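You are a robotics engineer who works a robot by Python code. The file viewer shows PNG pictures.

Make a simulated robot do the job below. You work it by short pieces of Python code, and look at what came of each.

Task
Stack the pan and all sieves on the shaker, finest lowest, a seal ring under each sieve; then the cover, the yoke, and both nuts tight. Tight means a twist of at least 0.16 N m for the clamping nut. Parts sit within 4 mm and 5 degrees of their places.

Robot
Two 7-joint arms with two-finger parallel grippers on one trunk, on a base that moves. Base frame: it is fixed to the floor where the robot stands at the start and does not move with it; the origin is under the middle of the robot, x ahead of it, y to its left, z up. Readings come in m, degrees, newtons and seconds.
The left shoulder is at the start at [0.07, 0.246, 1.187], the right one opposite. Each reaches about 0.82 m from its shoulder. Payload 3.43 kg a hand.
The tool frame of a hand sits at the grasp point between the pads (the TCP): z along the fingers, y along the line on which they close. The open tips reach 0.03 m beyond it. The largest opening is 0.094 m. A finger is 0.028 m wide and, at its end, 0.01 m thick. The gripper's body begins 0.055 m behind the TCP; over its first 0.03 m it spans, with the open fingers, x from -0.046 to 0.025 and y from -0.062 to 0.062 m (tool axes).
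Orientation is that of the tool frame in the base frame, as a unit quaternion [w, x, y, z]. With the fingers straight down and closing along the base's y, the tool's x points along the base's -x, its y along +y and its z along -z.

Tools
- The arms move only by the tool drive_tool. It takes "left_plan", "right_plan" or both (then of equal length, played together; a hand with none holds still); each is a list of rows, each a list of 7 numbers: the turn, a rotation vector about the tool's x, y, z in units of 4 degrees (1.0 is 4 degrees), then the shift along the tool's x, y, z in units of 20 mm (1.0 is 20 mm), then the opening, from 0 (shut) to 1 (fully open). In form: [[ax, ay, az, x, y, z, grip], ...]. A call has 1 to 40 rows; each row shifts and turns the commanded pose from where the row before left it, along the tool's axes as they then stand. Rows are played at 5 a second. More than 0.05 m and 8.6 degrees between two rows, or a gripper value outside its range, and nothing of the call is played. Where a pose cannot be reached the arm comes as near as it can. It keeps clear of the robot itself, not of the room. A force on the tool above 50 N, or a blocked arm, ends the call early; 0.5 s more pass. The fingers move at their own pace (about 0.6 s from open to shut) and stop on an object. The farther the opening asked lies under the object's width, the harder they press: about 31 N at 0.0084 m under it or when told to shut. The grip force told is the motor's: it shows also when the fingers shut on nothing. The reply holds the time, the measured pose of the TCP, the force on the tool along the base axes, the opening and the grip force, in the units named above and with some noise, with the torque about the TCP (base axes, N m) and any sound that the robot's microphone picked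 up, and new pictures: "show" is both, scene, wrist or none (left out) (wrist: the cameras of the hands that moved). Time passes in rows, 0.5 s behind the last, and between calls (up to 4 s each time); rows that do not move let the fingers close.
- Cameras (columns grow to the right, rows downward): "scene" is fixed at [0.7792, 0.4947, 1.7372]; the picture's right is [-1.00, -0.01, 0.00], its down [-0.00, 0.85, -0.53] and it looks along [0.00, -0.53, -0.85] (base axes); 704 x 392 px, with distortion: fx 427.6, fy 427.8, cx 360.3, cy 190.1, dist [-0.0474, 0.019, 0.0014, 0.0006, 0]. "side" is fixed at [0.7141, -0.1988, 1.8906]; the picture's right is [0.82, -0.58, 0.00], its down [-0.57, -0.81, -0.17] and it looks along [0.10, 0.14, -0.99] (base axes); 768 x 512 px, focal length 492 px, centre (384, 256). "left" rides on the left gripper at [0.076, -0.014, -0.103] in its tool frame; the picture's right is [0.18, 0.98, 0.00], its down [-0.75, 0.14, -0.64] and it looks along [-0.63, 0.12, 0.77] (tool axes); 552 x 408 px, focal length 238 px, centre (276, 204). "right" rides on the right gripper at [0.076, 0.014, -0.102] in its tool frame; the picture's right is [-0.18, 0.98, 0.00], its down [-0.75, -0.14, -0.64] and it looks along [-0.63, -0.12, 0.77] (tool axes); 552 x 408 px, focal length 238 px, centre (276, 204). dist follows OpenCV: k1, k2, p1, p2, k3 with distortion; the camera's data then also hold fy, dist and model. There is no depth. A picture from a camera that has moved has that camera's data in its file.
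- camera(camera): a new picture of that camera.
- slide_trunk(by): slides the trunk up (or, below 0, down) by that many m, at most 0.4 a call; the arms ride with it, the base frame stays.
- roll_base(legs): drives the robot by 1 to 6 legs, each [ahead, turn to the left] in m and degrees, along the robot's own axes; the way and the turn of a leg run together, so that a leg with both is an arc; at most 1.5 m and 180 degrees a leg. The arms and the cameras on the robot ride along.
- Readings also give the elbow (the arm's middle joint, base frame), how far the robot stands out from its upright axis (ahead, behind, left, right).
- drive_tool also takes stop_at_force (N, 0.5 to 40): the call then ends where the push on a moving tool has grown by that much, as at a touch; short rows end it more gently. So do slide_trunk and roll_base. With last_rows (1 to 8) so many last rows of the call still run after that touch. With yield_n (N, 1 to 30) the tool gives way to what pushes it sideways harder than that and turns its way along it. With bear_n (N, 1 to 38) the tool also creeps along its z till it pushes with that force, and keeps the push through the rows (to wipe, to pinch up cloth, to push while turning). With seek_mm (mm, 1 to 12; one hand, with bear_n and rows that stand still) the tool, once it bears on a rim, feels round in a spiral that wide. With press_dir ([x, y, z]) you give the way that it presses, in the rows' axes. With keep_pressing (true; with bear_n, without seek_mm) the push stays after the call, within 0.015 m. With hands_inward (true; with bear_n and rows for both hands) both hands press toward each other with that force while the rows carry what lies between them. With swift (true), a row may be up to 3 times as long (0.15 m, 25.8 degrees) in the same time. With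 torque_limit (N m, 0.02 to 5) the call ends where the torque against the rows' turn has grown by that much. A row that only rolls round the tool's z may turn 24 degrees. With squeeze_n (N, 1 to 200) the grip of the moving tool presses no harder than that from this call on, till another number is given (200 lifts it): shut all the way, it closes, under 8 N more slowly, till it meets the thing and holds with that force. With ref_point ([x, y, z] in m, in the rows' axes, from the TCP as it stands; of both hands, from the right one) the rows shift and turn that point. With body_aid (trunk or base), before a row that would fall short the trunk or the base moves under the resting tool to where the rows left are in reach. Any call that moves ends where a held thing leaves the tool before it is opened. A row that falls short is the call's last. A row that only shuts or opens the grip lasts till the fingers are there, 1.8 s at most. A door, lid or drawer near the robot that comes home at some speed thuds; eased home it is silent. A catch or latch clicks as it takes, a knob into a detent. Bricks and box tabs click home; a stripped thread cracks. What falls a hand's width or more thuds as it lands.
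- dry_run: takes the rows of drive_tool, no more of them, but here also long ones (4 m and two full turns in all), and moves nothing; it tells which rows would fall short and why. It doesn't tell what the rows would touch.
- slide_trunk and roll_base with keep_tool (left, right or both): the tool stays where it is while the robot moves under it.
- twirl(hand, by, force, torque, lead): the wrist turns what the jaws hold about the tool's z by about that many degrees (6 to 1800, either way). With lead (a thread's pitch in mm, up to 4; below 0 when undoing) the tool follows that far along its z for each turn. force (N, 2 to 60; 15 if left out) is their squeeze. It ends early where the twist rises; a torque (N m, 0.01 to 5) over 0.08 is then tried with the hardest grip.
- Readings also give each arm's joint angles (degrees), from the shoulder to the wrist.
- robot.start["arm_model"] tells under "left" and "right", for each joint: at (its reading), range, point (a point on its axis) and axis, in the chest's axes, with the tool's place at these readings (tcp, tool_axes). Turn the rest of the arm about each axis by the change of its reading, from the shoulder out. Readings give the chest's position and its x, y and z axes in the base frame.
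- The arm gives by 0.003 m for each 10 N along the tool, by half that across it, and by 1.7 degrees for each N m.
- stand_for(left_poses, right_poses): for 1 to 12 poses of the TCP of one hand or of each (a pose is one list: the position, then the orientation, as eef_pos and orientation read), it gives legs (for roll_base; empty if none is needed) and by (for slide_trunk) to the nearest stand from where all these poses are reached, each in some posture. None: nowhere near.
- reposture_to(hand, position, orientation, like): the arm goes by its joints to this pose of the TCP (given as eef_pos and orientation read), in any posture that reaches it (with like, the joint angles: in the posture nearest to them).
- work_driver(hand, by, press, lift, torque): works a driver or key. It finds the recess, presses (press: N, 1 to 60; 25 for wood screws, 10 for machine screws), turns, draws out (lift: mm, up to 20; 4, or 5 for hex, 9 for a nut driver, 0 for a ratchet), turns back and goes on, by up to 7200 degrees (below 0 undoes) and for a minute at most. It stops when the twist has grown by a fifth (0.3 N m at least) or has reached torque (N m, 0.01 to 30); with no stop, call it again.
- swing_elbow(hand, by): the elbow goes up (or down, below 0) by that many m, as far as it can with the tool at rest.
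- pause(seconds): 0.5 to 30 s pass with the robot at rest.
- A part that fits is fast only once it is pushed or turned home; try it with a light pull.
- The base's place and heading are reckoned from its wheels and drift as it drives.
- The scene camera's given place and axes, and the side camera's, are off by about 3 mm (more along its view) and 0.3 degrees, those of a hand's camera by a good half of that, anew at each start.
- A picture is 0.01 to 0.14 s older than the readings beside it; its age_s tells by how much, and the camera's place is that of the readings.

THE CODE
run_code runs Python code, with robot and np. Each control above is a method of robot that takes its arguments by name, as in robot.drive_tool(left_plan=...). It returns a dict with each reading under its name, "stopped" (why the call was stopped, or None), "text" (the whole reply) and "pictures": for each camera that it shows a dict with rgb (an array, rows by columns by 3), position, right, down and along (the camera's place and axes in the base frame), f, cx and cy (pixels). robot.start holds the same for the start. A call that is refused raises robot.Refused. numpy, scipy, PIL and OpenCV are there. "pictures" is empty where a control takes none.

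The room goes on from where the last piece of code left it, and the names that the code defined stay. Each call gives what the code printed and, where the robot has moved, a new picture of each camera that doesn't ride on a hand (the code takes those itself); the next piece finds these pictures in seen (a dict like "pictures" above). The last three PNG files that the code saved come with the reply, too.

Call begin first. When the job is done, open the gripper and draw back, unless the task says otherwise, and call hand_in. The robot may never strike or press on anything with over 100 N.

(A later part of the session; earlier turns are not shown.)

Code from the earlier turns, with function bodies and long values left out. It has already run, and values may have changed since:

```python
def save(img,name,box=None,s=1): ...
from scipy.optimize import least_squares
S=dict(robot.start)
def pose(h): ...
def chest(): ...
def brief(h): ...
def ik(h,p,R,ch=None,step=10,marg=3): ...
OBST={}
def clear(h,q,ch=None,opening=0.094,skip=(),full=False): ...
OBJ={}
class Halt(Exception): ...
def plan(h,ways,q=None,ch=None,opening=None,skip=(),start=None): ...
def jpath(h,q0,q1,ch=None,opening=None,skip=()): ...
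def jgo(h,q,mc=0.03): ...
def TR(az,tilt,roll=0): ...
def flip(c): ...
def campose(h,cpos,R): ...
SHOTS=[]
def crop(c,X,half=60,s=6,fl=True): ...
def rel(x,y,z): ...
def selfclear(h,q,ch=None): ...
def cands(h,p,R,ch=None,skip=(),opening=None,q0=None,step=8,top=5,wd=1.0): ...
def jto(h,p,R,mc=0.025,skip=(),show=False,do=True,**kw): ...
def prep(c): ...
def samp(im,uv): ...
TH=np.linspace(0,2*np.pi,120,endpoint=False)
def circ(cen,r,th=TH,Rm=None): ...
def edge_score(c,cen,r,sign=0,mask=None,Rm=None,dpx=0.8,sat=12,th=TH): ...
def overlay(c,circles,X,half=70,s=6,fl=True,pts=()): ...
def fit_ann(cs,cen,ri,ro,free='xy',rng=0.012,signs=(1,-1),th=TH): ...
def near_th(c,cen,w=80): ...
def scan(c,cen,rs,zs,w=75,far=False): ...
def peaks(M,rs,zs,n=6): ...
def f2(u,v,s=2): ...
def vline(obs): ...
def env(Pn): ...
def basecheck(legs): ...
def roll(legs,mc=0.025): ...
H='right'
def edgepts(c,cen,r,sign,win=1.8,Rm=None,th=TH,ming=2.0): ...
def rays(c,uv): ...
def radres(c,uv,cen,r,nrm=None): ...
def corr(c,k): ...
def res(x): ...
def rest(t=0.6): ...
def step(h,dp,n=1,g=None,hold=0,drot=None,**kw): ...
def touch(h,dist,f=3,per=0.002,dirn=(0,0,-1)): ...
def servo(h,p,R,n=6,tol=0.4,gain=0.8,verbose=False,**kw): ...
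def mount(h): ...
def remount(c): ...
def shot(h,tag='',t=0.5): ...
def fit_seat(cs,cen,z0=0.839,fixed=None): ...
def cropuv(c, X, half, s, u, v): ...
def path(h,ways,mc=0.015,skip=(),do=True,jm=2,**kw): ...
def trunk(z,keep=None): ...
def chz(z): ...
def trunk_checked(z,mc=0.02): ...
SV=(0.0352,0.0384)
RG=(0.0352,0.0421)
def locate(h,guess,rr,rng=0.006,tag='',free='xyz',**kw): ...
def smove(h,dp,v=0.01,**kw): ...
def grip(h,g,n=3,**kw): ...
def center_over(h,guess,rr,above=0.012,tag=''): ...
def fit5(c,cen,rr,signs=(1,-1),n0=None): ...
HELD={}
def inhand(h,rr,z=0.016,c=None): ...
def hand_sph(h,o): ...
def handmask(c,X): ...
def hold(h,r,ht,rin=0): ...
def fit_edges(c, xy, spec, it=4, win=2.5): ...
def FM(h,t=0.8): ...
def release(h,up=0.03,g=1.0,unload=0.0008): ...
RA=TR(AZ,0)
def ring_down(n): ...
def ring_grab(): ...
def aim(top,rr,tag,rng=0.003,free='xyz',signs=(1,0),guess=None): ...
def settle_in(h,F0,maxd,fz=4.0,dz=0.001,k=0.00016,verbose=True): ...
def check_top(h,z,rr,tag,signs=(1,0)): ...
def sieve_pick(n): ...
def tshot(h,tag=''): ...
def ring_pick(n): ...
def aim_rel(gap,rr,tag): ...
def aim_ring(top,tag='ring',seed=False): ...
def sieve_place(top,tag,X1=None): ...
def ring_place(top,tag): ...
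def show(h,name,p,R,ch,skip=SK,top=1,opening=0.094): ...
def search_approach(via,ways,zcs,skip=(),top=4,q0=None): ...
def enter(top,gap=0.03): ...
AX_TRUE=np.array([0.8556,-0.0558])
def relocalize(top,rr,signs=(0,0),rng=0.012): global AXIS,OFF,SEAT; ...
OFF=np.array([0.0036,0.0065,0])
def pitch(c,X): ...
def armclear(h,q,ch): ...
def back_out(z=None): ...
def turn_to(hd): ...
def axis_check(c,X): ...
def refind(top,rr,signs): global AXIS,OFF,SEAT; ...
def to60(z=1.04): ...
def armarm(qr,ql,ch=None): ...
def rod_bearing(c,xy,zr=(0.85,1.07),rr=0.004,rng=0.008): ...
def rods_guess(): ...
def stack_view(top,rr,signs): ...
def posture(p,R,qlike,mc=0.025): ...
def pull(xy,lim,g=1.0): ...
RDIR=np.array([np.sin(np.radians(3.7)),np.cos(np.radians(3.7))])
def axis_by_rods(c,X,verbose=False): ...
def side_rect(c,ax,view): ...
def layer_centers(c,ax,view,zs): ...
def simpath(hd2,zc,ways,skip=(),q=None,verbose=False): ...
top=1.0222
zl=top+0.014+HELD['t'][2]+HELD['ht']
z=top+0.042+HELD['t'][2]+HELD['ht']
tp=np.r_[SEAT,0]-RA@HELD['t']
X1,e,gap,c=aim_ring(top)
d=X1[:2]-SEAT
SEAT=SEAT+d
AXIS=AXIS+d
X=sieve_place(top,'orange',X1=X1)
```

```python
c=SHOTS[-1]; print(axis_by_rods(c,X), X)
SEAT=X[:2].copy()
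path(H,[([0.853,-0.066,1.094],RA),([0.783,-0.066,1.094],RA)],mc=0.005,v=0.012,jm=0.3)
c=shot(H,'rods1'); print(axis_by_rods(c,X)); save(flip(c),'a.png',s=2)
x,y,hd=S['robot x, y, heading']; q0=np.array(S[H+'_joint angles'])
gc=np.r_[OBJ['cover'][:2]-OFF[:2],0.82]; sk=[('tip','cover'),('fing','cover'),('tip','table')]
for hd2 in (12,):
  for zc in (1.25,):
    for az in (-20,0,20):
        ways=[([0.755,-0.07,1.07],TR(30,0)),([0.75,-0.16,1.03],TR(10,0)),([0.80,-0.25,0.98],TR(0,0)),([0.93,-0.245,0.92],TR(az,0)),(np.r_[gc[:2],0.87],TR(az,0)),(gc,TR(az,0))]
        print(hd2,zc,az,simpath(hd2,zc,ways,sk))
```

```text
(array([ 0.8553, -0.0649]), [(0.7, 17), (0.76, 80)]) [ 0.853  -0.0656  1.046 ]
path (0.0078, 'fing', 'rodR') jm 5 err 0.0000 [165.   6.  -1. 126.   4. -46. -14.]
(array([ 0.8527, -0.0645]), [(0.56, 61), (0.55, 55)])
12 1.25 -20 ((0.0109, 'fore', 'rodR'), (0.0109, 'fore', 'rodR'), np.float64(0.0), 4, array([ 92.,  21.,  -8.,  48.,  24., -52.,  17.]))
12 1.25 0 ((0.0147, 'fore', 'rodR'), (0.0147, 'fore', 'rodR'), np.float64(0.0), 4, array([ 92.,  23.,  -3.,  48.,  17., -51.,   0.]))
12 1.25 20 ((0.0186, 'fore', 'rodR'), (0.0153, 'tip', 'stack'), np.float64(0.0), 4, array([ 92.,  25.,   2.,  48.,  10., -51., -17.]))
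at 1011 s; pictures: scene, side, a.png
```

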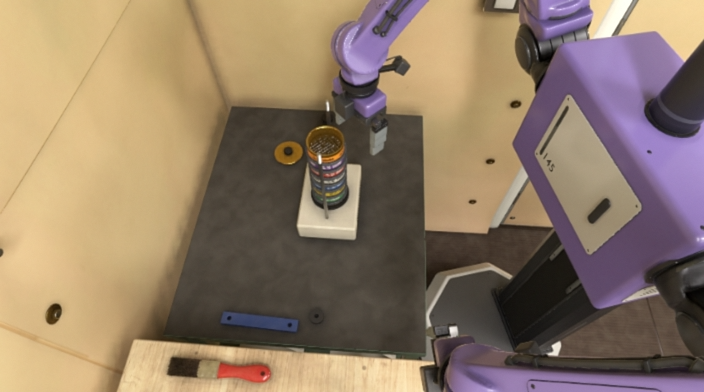

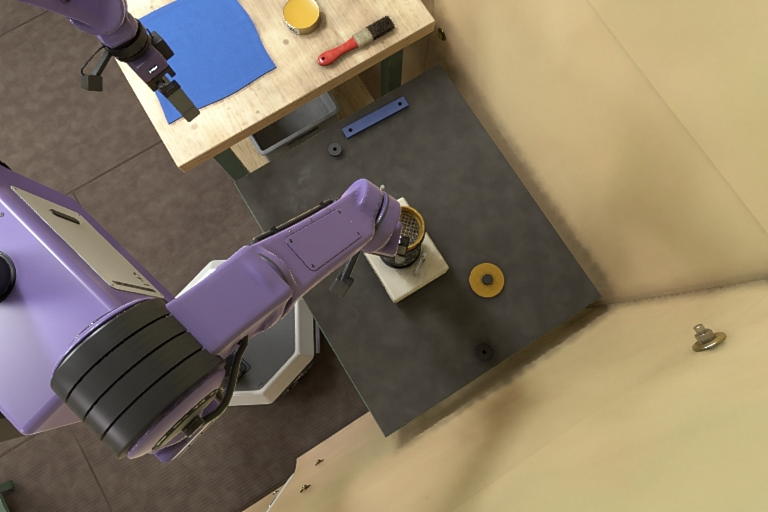

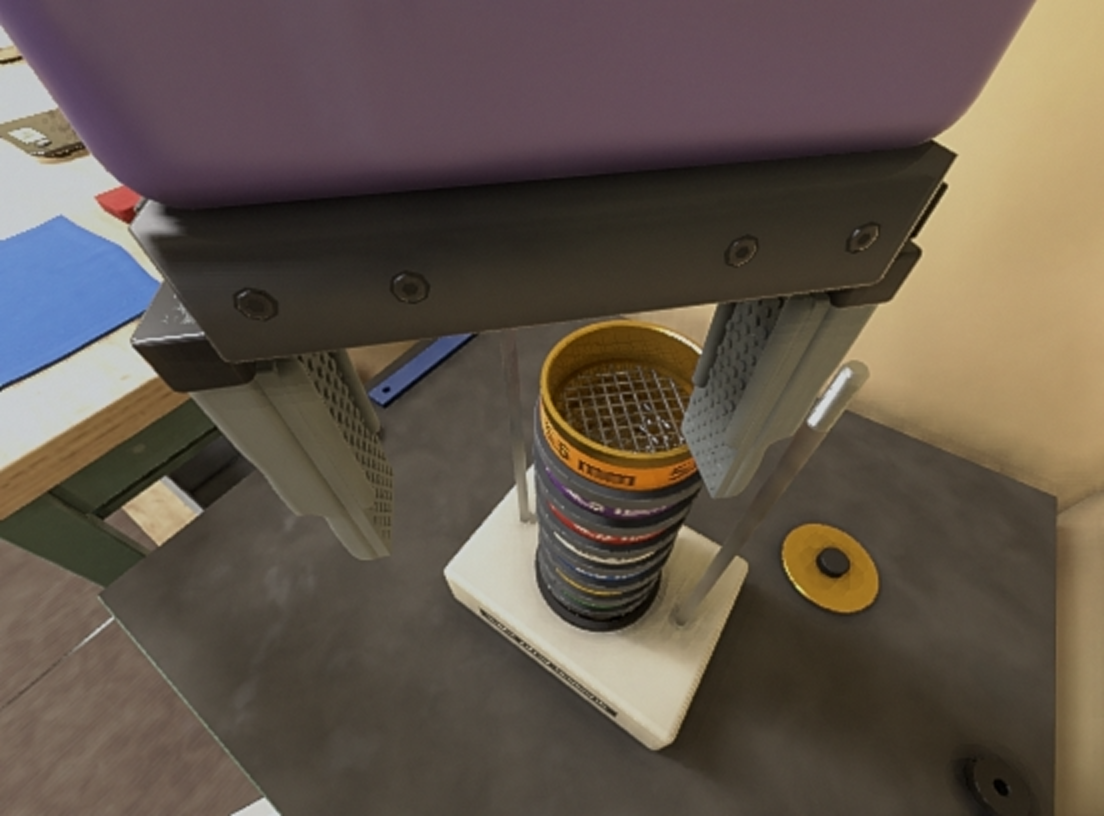

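```python
AXIS=np.array([0.854,-0.0647]); OFF[:2]=np.array(AX_TRUE)[:2]-AXIS
gc=np.r_[OBJ['cover'][:2]-OFF[:2],0.815]
for zc in (1.25,1.2,1.15):
    for az in (0,20,40):
        cs=cands(H,gc,TR(az,0),ch=chz(zc),skip=sk,top=2,wd=0.3,step=5,opening=0.05)
        print(zc,az,[(np.round(c[1]),c[2],c[3],c[4]) for c in cs[:1]])
for az in (20,40):
    out=search_approach(([0.78,-0.25,0.98],TR(10,0)),[([0.93,-0.25,0.92],TR(az,0)),(np.r_[gc[:2],0.87],TR(az,0)),(gc,TR(az,0))],(1.25,1.2),skip=sk)
```

```text
1.25 0 [(array([ 68.,  47.,  81.,  47., -64., -72.,  32.]), (0.024, 'fing', 'table'), 0.052, 66)]
1.25 20 [(array([ 68.,  47.,  81.,  47., -64., -72.,  12.]), (0.024, 'fing', 'table'), 0.052, 66)]
1.25 40 [(array([ 68.,  47.,  81.,  47., -64., -72.,  -8.]), (0.024, 'fing', 'table'), 0.052, 66)]
1.2 0 [(array([ 74.,  53.,  80.,  57., -64., -78.,  38.]), (0.024, 'fing', 'table'), 0.06, 67)]
1.2 20 [(array([ 74.,  53.,  80.,  57., -64., -78.,  18.]), (0.024, 'fing', 'table'), 0.06, 67)]
1.2 40 [(array([ 74.,  53.,  80.,  57., -64., -78.,  -2.]), (0.024, 'fing', 'table'), 0.06, 67)]
1.15 0 [(array([ 98.,  52.,  48.,  64., -48., -72.,  36.]), (0.024, 'fing', 'table'), 0.06, 72)]
1.15 20 [(array([ 98.,  52.,  48.,  64., -48., -72.,  16.]), (0.024, 'fing', 'table'), 0.06, 72)]
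1.15 40 [(array([ 98.,  52.,  48.,  64., -48., -72.,  -4.]), (0.024, 'fing', 'table'), 0.06, 72)]
1.25 [154.  29. -26. 120. -20. -30.  -2.] (0.024, 'fing', 'table') 18 [ 90.  31.  14.  47.  -6. -52. -10.]
1.25 [158.  37. -24. 120. -37. -35.  14.] (0.024, 'fing', 'table') 14 [ 89.  34.  23.  47. -17. -54.  -5.]
1.2 [160.  20. -29. 122.  -4. -36. -12.] (0.022, 'fore', 'rodR') 12 [102.  27.   1.  57.   4. -51. -14.]
1.25 [149.  21. -28. 120.   2. -27. -21.] (0.0168, 'fore', 'rodR') 23 [ 91.  25.   1.  47.  12. -51. -18.]
1.25 [154.  29. -26. 120. -20. -30.  -2.] (0.024, 'fing', 'table') 18 [ 90.  32.  18.  47. -12. -53. -28.]
1.25 [158.  37. -24. 120. -37. -35.  14.] (0.024, 'fing', 'table') 14 [ 88.  36.  27.  47. -22. -55. -23.]
1.2 [160.  20. -29. 122.  -4. -36. -12.] (0.024, 'fing', 'table') 12 [102.  30.   6.  57.  -3. -52. -31.]
1.25 [149.  21. -28. 120.   2. -27. -21.] (0.0205, 'fore', 'rodR') 22 [ 91.  27.   6.  47.   5. -51. -35.]
at 1011 s; pictures: none, as the robot has not moved
```

```python
via=([0.78,-0.25,0.98],TR(10,0))
w0=[([0.755,-0.07,1.08],TR(30,0)),([0.745,-0.16,1.03],TR(10,0)),via]
print(simpath(12.2,1.2517,w0))
for qq in ([154.,29,-26,120,-20,-30,-2],[158.,37,-24,120,-37,-35,14]):
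    sol=ik(H,np.array(via[0]),via[1],step=4,marg=4); qv=min(sol,key=lambda q:np.linalg.norm(q-qq)); print(np.round(qv), clear(H,qv,(chest()[0]+OFF,chest()[1]),0.094,full=True)[:4])
    for az in (20,40):
        w1=[([0.93,-0.25,0.92],TR(az,0)),(np.r_[gc[:2],0.87],TR(az,0)),(gc,TR(az,0))]
        print(az,simpath(12.2,1.2517,w1,sk,q=qv))
```

```text
((0.6325, 'upper', 'benchstuff'), (0.0185, 'tip', 'stack'), np.float64(0.0), 3, array([149.,  22., -28., 120.,  -0., -27., -19.]))
[154.  30. -26. 120. -21. -30.  -1.] [(0.0807, 'fing', 'rodR'), (0.0985, 'fing', 'stack'), (0.1038, 'upper', 'wallR'), (0.1165, 'tip', 'shaker')]
20 ((0.0256, 'fore', 'rodR'), (0.024, 'fing', 'table'), np.float64(0.0), 18, array([ 89.,  31.,  15.,  46.,  -6., -53., -10.]))
40 ((0.0286, 'fore', 'rodR'), (0.024, 'fing', 'table'), np.float64(0.0), 18, array([ 89.,  33.,  19.,  46., -12., -54., -28.]))
[157.  36. -24. 120. -35. -34.  12.] [(0.0725, 'upper', 'wallR'), (0.0807, 'fing', 'rodR'), (0.0985, 'fing', 'stack'), (0.1165, 'tip', 'shaker')]
20 ((0.0304, 'fore', 'rodR'), (0.024, 'fing', 'table'), np.float64(0.0), 15, array([ 88.,  34.,  22.,  46., -16., -54.,  -6.]))
40 ((0.0326, 'fore', 'rodR'), (0.024, 'fing', 'table'), np.float64(0.0), 15, array([ 87.,  35.,  26.,  46., -20., -55., -24.]))
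at 1011 s; pictures: none, as the robot has not moved
```

```python
path(H,w0,mc=0.012,jm=1,v=0.018)
grip(H,0.6,2)
posture(via[0],via[1],np.array([155.,32,-25,120,-25,-31,3]))
brief(H)
path(H,[([0.93,-0.255,0.92],TR(30,0)),(np.r_[gc[:2],0.865],TR(35,0))],mc=0.025,v=0.018)
brief(H)
c=shot(H,'cover1'); cv1=c
Xc=np.r_[gc[:2],0.7866]
save(flip(c),'a.png',s=2); save(overlay(c,[(Xc,0.039),(Xc+[0,0,0.0127],0.01)],Xc,80,6),'b.png')
```

```text
path (0.0186, 'tip', 'stack') jm 3 err 0.0000 [150.  22. -28. 120.  -1. -27. -19.]
posture [156.  33. -25. 120. -28. -32.   5.]
right p [ 0.7799 -0.2495  0.9792] F [0.3, 0.3, -0.3] M [0.0, -0.01, -0.01] open 0.0567 gf 0.0 q [154.7, 31.5, -25.0, 119.9, -25.7, -31.0, 3.6] el [0.6071, -0.2496, 1.4573] stop None
path (0.033, 'tip', 'cover') jm 17 err 0.0000 [100.  35.  16.  57. -16. -55. -19.]
right p [ 0.9809 -0.2311  0.8651] F [-0.1, 0.8, 0.2] M [-0.03, 0.0, -0.02] open 0.0567 gf 0.1 q [100.4, 34.7, 15.0, 56.5, -14.9, -54.4, -19.7] el [0.7207, -0.2233, 1.2683] stop None
at 1025 s; pictures: scene, side, a.png, b.png
```

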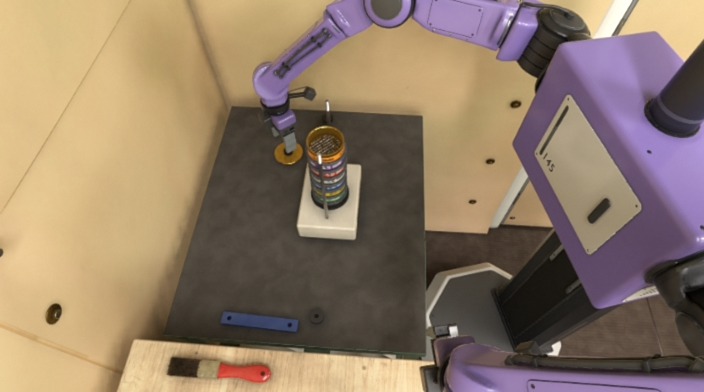

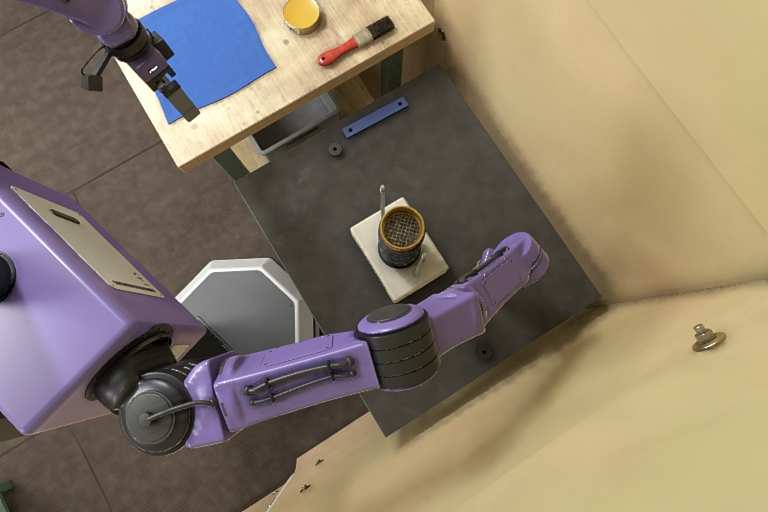

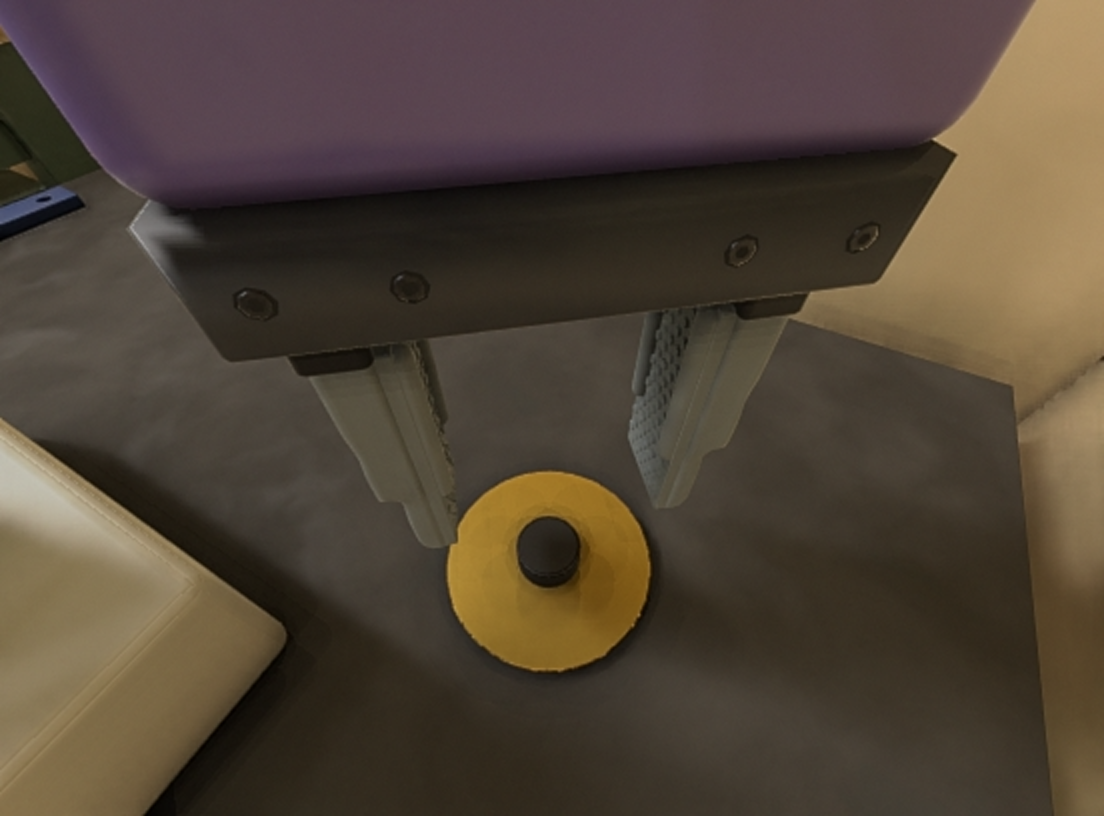

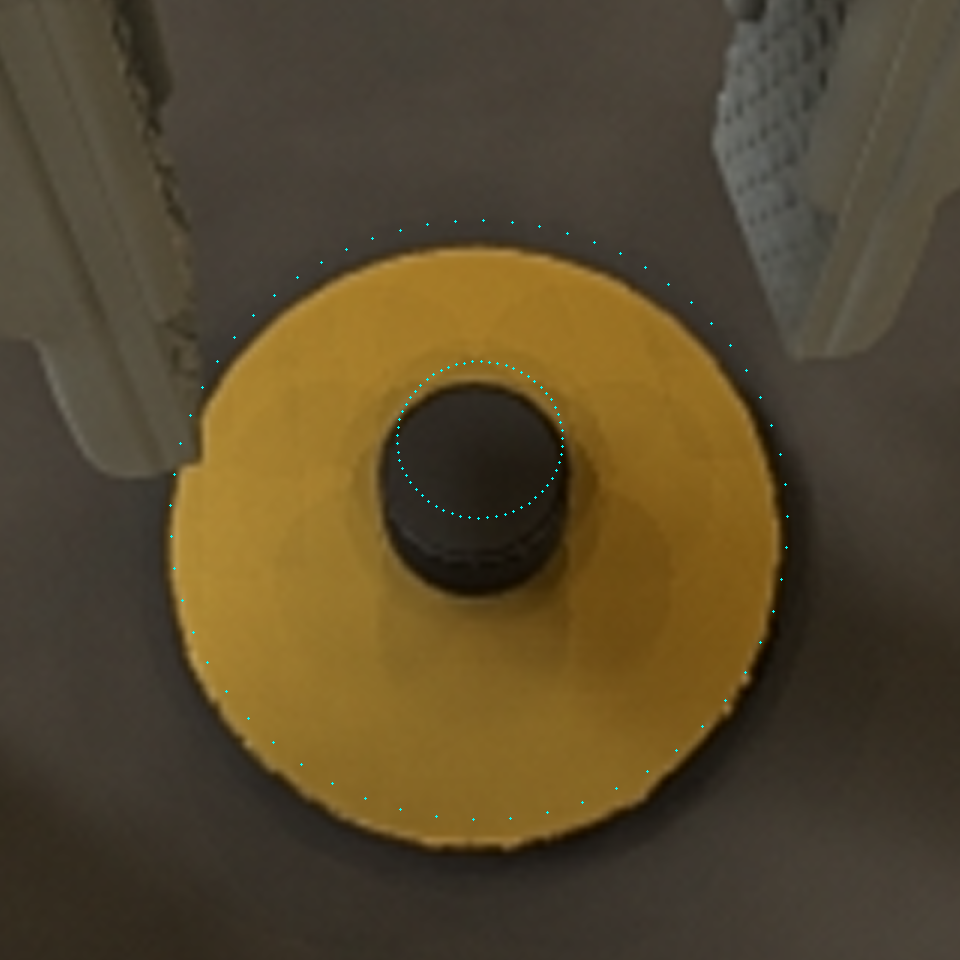

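```python
grip(H,0.8,2)
cv1b=shot(H,'cover1b')
smove(H,[-0.003,-0.002,-0.025],v=0.01); cv2_=shot(H,'cover2')
path(H,[([0.945,-0.255,0.845],TR(35,0))],mc=0.012,skip=sk,v=0.012); cv3=shot(H,'cover3')
path(H,[([0.91,-0.275,0.83],TR(35,0))],mc=0.012,skip=sk,v=0.012); cv4=shot(H,'cover4')
save(np.hstack([crop(c,Xc,75,4) for c in (cv1b,cv2_)]),'a.png');save(np.hstack([crop(c,Xc,75,4) for c in (cv3,cv4)]),'b.png')
```

```text
path (0.0368, 'fing', 'shaker') jm 58 err 0.0000 [103.  39.  11.  65. -19. -47. -22.]
path (0.039, 'fing', 'table') jm 64 err 0.0000 [105.  43.   9.  72. -25. -40. -23.]
at 1032 s; pictures: scene, side, a.png, b.png
```

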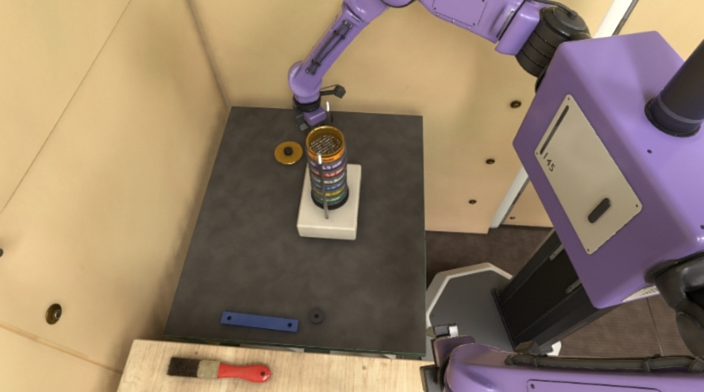

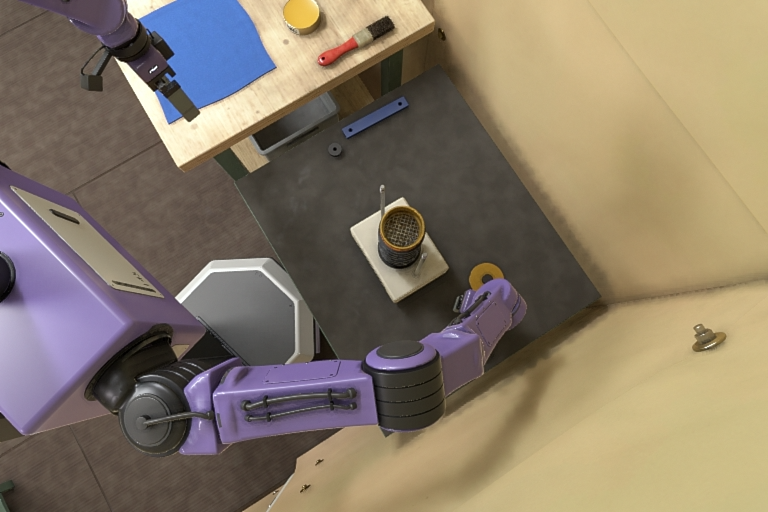

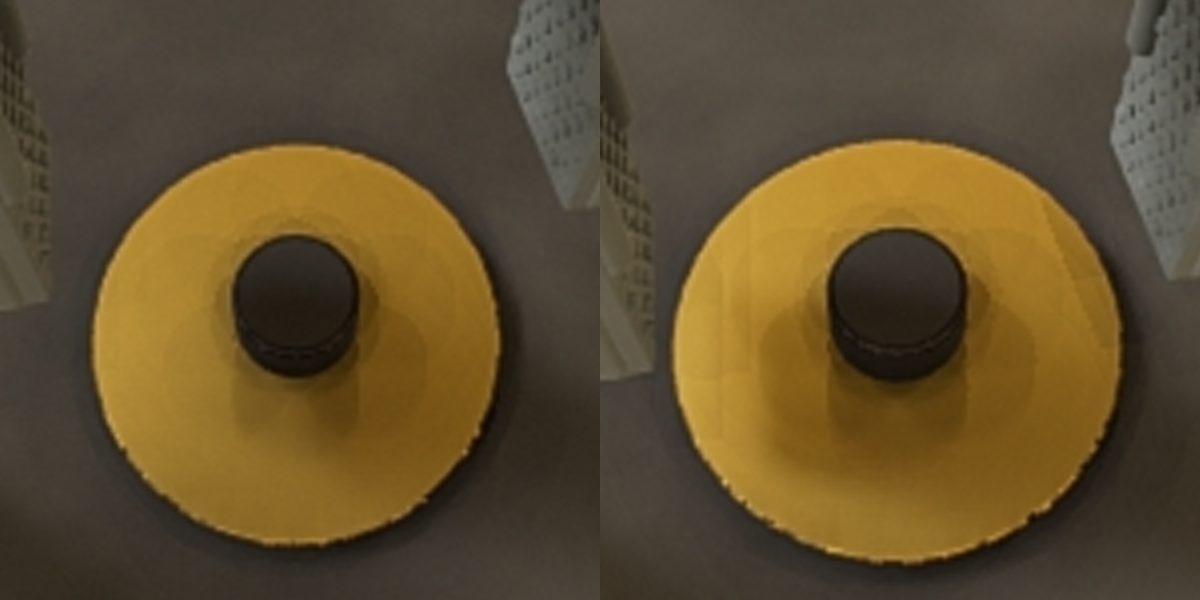

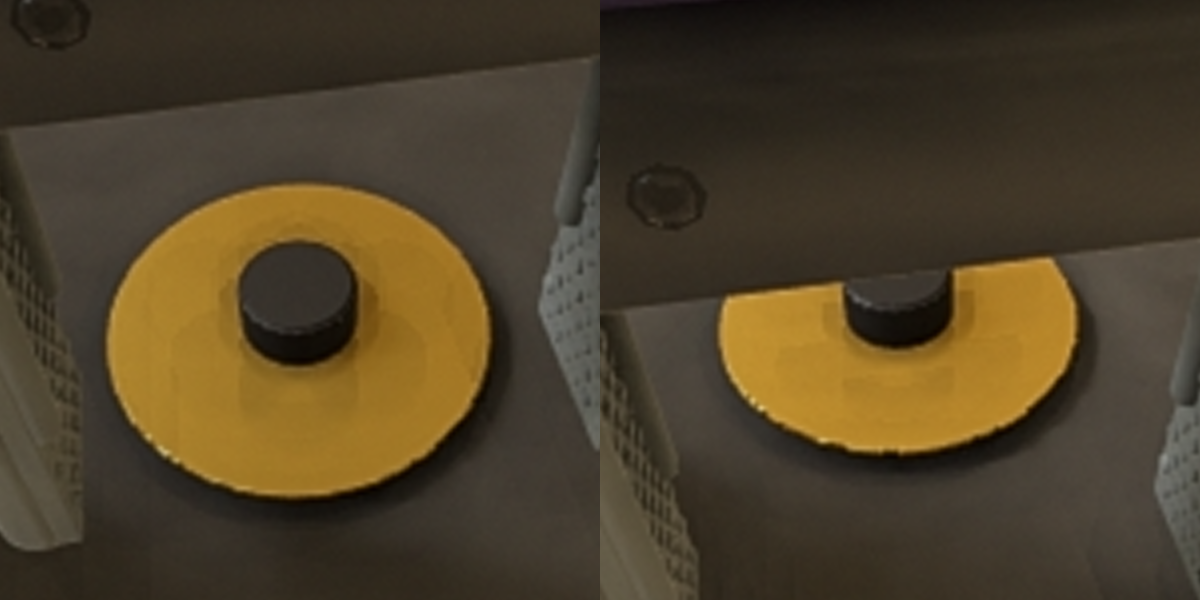

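```python
def fit_circ(cs,cen,r,sign,thf=None,free='xyzr',wins=(5,3,1.8,1.5),ming=2.0):
    v=np.r_[cen,r].astype(float); idx=[i for i,k in enumerate('xyzr') if k in free]
    for w in wins:
        E=[(c,edgepts(c,v[:3],v[3],sign,w,th=TH if thf is None else thf(c,v[:3]),ming=ming)) for c in cs]
        def f(x):
            u=v.copy(); u[idx]=x; return np.concatenate([radres(c,e,u[:3],u[3]) for c,e in E if len(e)])*1000
        o=least_squares(f,v[idx],loss='soft_l1',f_scale=0.25,x_scale=0.001); v[idx]=o.x
    return v,round(float(np.median(np.abs(o.fun))),2),len(o.fun)
def far_th(c,cen,w=85):
    d=np.array(c['position'])-cen; a=np.arctan2(d[1],d[0])+np.pi; return a+np.radians(np.linspace(-w,w,60))
cs=[cv1,cv1b,cv2_,cv3,cv4]
vd,m,n=fit_circ(cs,Xc+[-0.003,-0.002,0],0.0385,-1); print('disc',vd,m,n)
vk,m,n=fit_circ(cs[:4],vd[:3]+[0,0,0.012],0.011,1,thf=far_th,wins=(3,2,1.5)); print('knob top',vk,m,n)
vb,m,n=fit_circ(cs,vd[:3],0.011,1,thf=lambda c,x:near_th(c,x,70),free='r',wins=(3,2,1.5)); print('knob base',vb,m,n)
vk2,m,n=fit_circ(cs[:4],np.r_[vd[:2],vk[2]],vb[3],1,thf=far_th,free='z',wins=(3,2,1.5)); print('knob top z',vk2,m,n)
save(np.hstack([overlay(c,[(vd[:3],vd[3]),(vk2[:3],vk2[3]),(vb[:3],vb[3])],vd[:3],70,5) for c in (cv2_,cv3)]),'a.png')
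```

```text
disc [ 0.9783 -0.2316  0.7837  0.0387] 0.18 524
knob top [ 0.9793 -0.2311  0.7928  0.0118] 0.16 240
knob base [ 0.9783 -0.2316  0.7837  0.0114] 0.12 260
knob top z [ 0.9783 -0.2316  0.7956  0.0114] 0.23 240
at 1032 s; pictures: a.png
```

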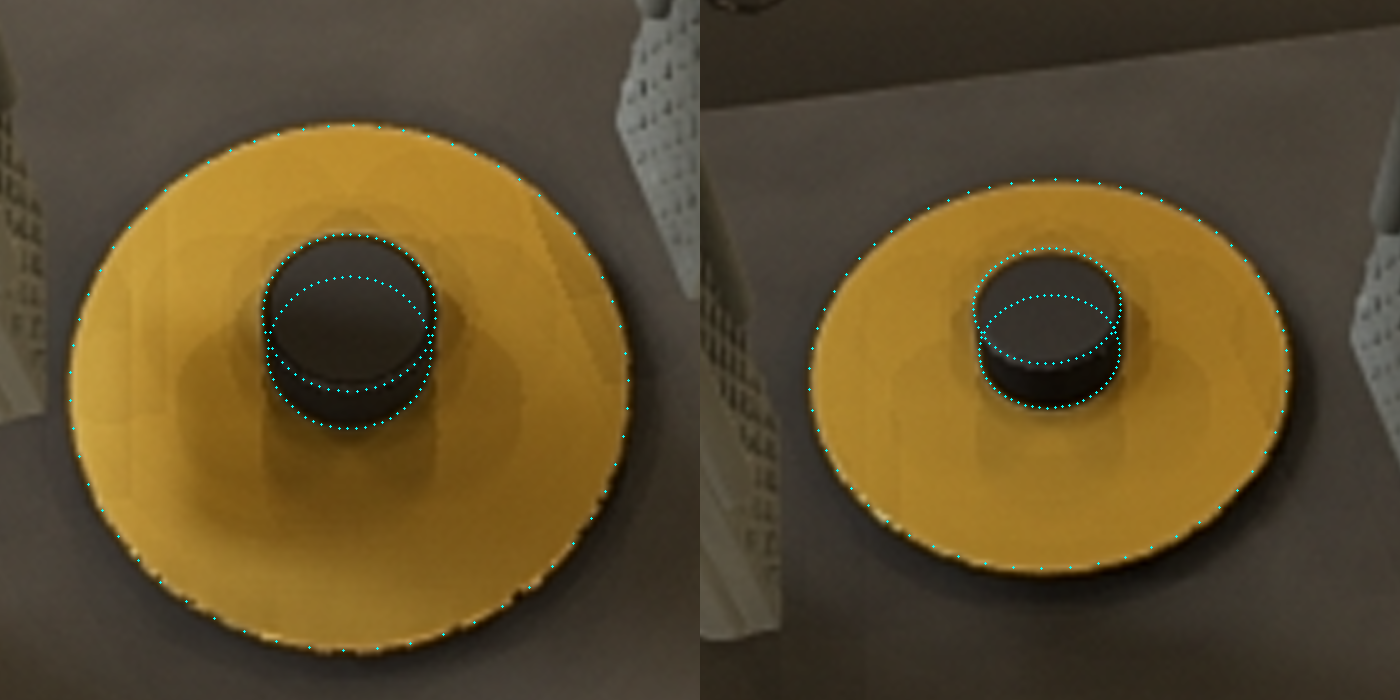

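```python
RC=TR(35,0)
path(H,[([0.945,-0.255,0.845],RC),(np.r_[vd[:2],0.84],RC)],mc=0.005,skip=sk,v=0.012)
grip(H,0.45,3)
def loc_cover(tag,z=None):
    c=shot(H,tag); g=vd[:3].copy()
    v,m,n=fit_circ([c],g,0.0387,-1,free='xyz'); d=v[:3]-c['pose'][0]
    v2,m2,n2=fit_circ([c],v[:3],0.0114,1,thf=lambda c,x:near_th(c,x,70),free='xy',wins=(2,1.5))
    print(tag,v,m,n,'rel',np.round(d*1000,1),'knob',np.round((v2[:2]-v[:2])*1000,1),'open',c['open']); return v[:3],d,c
X,d,c=loc_cover('cv5')
smove(H,d+[0,0,0.03+0.008],v=0.005,stop_at_force=3)
X,d,c=loc_cover('cv6'); save(overlay(c,[(X,0.0387)],X,90,5),'a.png')
```

```text
path (0.0365, 'fing', 'shaker') jm 58 err 0.0000 [ 95.  35.  18.  53. -15. -53. -21.]
cv5 [ 0.9797 -0.2327  0.7835  0.0387] 0.12 81 rel [  0.6  -0.5 -53.7] knob [-0.  -0.1] open 0.0427
cv6 [ 0.9784 -0.2322  0.7854  0.0387] 0.07 78 rel [  0.    0.4 -38.7] knob [0.  0.1] open 0.0427
at 1039 s; pictures: scene, side, a.png
```

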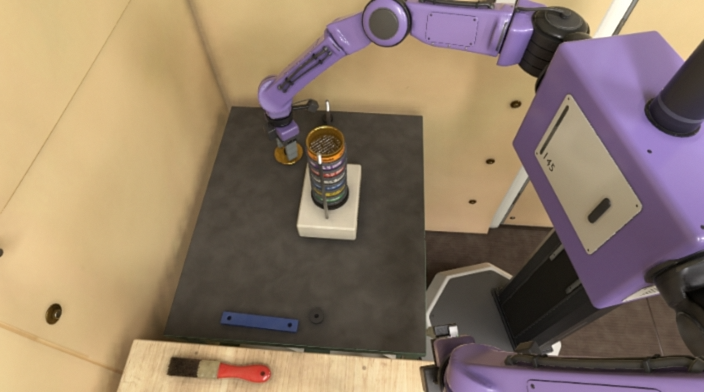

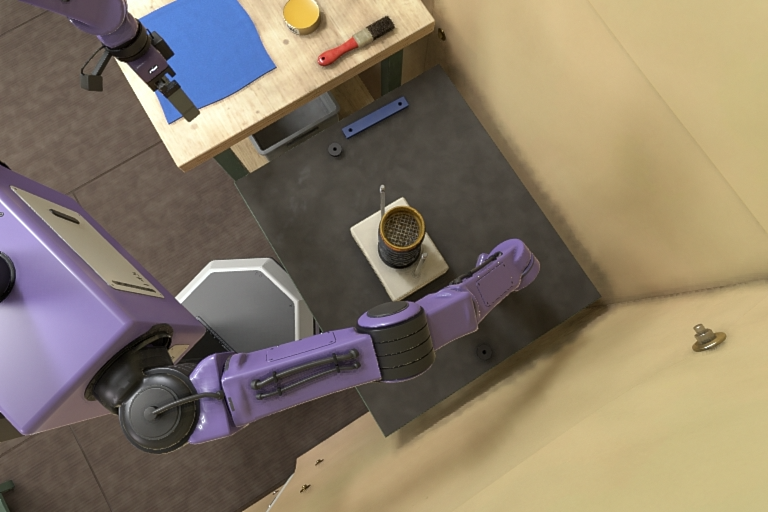

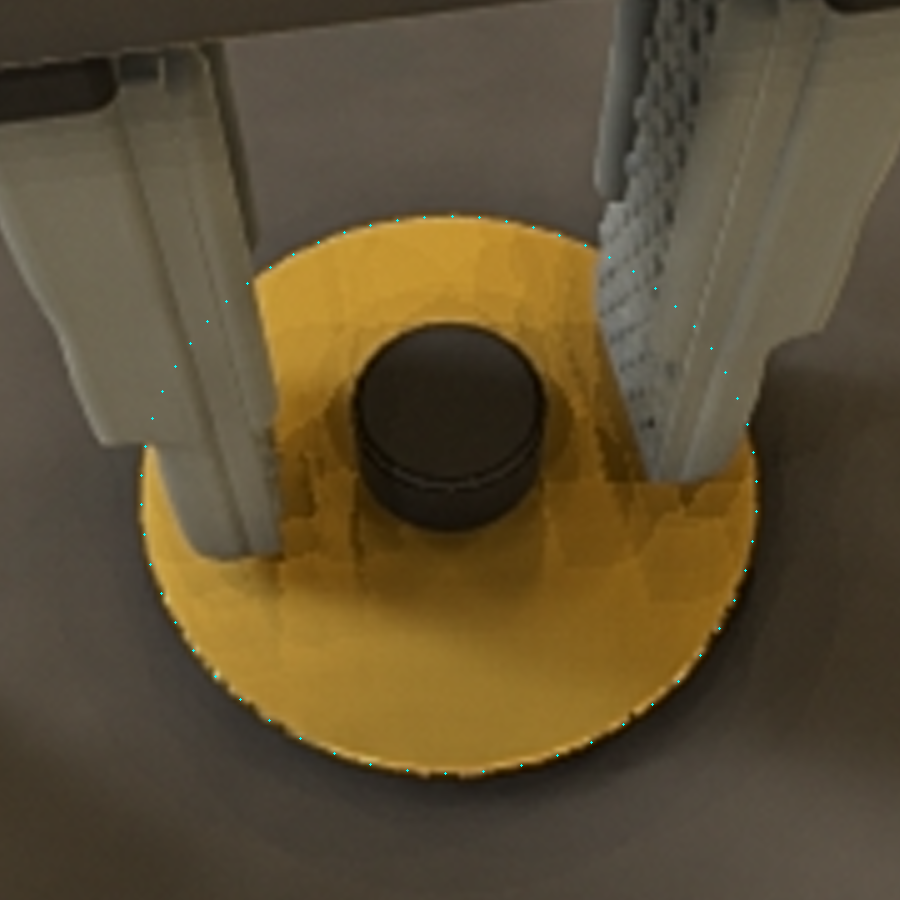

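```python
smove(H,np.r_[d[:2],-0.004],v=0.003)
r=touch(H,0.009,f=2.5,per=0.001); brief(H)
zt=np.mean([rest(0.5) and pose(H)[0][2] for i in range(2)]); print('touch z',zt, S[H+'_contact_force'])
step(H,[0,0,0.0015],1,hold=1)
X,d,c=loc_cover('cv7'); tpre=d@c['pose'][1]; print(tpre*1000); brief(H)
grip(H,0.0,6,squeeze_n=18); brief(H)
if not 0.019<S[H+'_opening']<0.025: raise Halt('knob width')
OBST.pop('cover',None)
smove(H,[0,0,0.01],v=0.003); smove(H,[0,0,0.03],v=0.01)
c=shot(H,'cvh'); p,R=c['pose']
v,m,n=fit_circ([c],p+R@tpre,0.0387,-1,free='xyz'); print((v[:3]-p)@R*1000,m,n)
x5,m,n=fit5(c,v[:3],(0.0387,0.0387),(-1,-1)); print((x5[:3]-p)@R*1000,np.degrees(x5[3:]),m,n)
save(overlay(c,[(v[:3],0.0387)],v[:3],90,5),'a.png'); brief(H)
```

```text
STOPPED: stopped in row 4 (right hand): the force on the tool changed by as much as was asked; the commanded pose now lies on the row's line, as far along as the tool got
right p [ 0.9786 -0.2325  0.8171] F [0.0, -0.5, 0.8] M [0.0, 0.0, 0.02] open 0.0427 gf 0.0 q [89.9, 33.2, 19.1, 48.1, -13.4, -52.6, -22.5] el [0.7218, -0.2111, 1.2238] stop stopped in row 4 (right hand): the force on the tool changed by as much as was asked; the commanded pose now lies on the row's line, as far along as the tool got
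touch z 0.8171 [0.0, 0.4, -0.1]
cv7 [ 0.9788 -0.2318  0.7847  0.0387] 0.09 75 rel [  0.4   0.6 -34.2] knob [0. 0.] open 0.0427
[-0.5681  0.2811 34.2294]
right p [ 0.9784 -0.2324  0.8189] F [0.2, -0.1, 0.0] M [0.0, 0.02, 0.0] open 0.0427 gf 0.0 q [90.5, 33.4, 18.8, 48.9, -13.7, -52.2, -22.4] el [0.724, -0.2138, 1.2276] stop None
right p [ 0.9787 -0.2325  0.8187] F [0.6, -0.2, 1.0] M [-0.01, 0.01, -0.01] open 0.023 gf 17.3 q [90.2, 33.4, 19.0, 48.5, -13.5, -52.5, -22.5] el [0.7237, -0.2134, 1.223] stop None
[-0.5083  0.1914 34.1104] 0.08 74
[-0.5183  0.1937 34.1466] [-0.0348 -0.0741] 0.061218013909934005 148
right p [ 0.9776 -0.2303  0.86  ] F [0.2, -0.6, -0.5] M [-0.03, 0.0, -0.01] open 0.023 gf 18.6 q [99.9, 34.9, 15.1, 57.2, -15.4, -52.9, -19.9] el [0.7212, -0.2229, 1.2646] stop None
at 1049 s; pictures: scene, side, a.png
```

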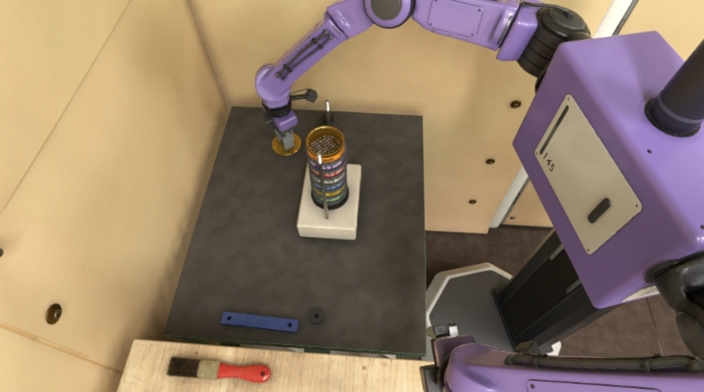

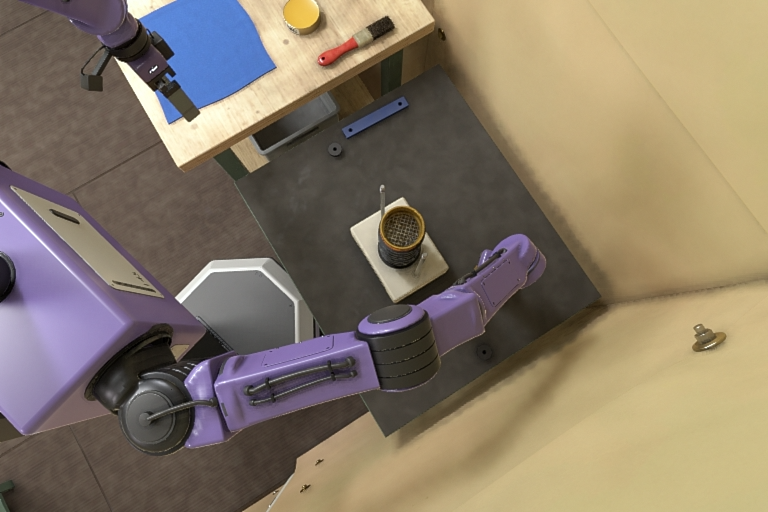

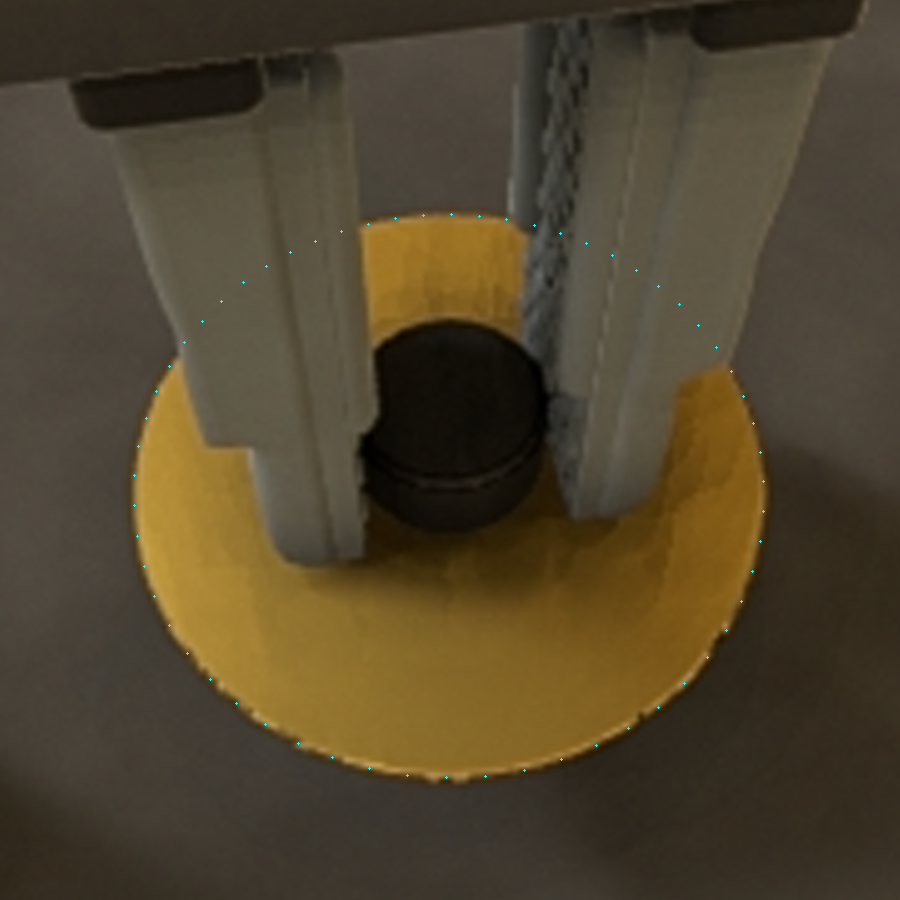

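```python
HELD.clear(); HELD['t']=np.array([0.0001,0.0003,0.033]); hold(H,0.039,0.0075)
path(H,[([0.93,-0.255,0.92],TR(30,0)),via],mc=0.022,v=0.018); brief(H)
posture(via[0],via[1],np.array([149.,21,-28,120,2,-27,-21])); brief(H)
top=1.046; zl=top+0.012+0.0405
ways=[([0.745,-0.16,1.03],TR(10,0)),([0.75,-0.09,1.08],TR(25,0)),([0.77,-0.068,zl],RA),([0.81,SEAT[1],zl+0.012],RA),(np.r_[SEAT,top+0.0405+0.04],RA)]
path(H,ways,mc=0.01,v=0.015,jm=1); brief(H)
c=tshot(H,'cvaim'); Xs=np.r_[SEAT,top]
save(overlay(c,[(Xs,SV[0]),(Xs,SV[1])],Xs+[0,0,0.02],100,5),'a.png'); save(flip(c),'b.png',s=2)
```

```text
path (0.0471, 'held', 'shaker') jm 15 err 0.0000 [155.  31. -25. 120. -25. -31.   3.]
right p [ 0.7792 -0.2487  0.9793] F [-0.1, -0.1, -0.9] M [-0.01, 0.03, 0.0] open 0.023 gf 18.2 q [154.0, 30.5, -25.1, 120.3, -24.2, -30.0, 2.3] el [0.6116, -0.2469, 1.459] stop None
posture [148.  20. -28. 120.   6. -27. -25.]
right p [ 0.7801 -0.2506  0.9804] F [-0.4, 0.8, -0.9] M [0.03, 0.03, 0.03] open 0.023 gf 18.1 q [148.5, 20.1, -28.0, 120.1, 4.8, -26.7, -23.5] el [0.6298, -0.1962, 1.466] stop None
path (0.0126, 'held', 'stack') jm 2 err 0.0000 [159.   4.  -3. 109.  12. -58. -16.]
right p [ 0.8539 -0.0648  1.1272] F [1.1, 0.0, -0.2] M [0.02, 0.01, -0.01] open 0.023 gf 18.3 q [158.9, 4.2, -2.9, 109.1, 11.9, -57.7, -16.1] el [0.5846, -0.1119, 1.5096] stop None
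at 1064 s; pictures: scene, side, a.png, b.png
```

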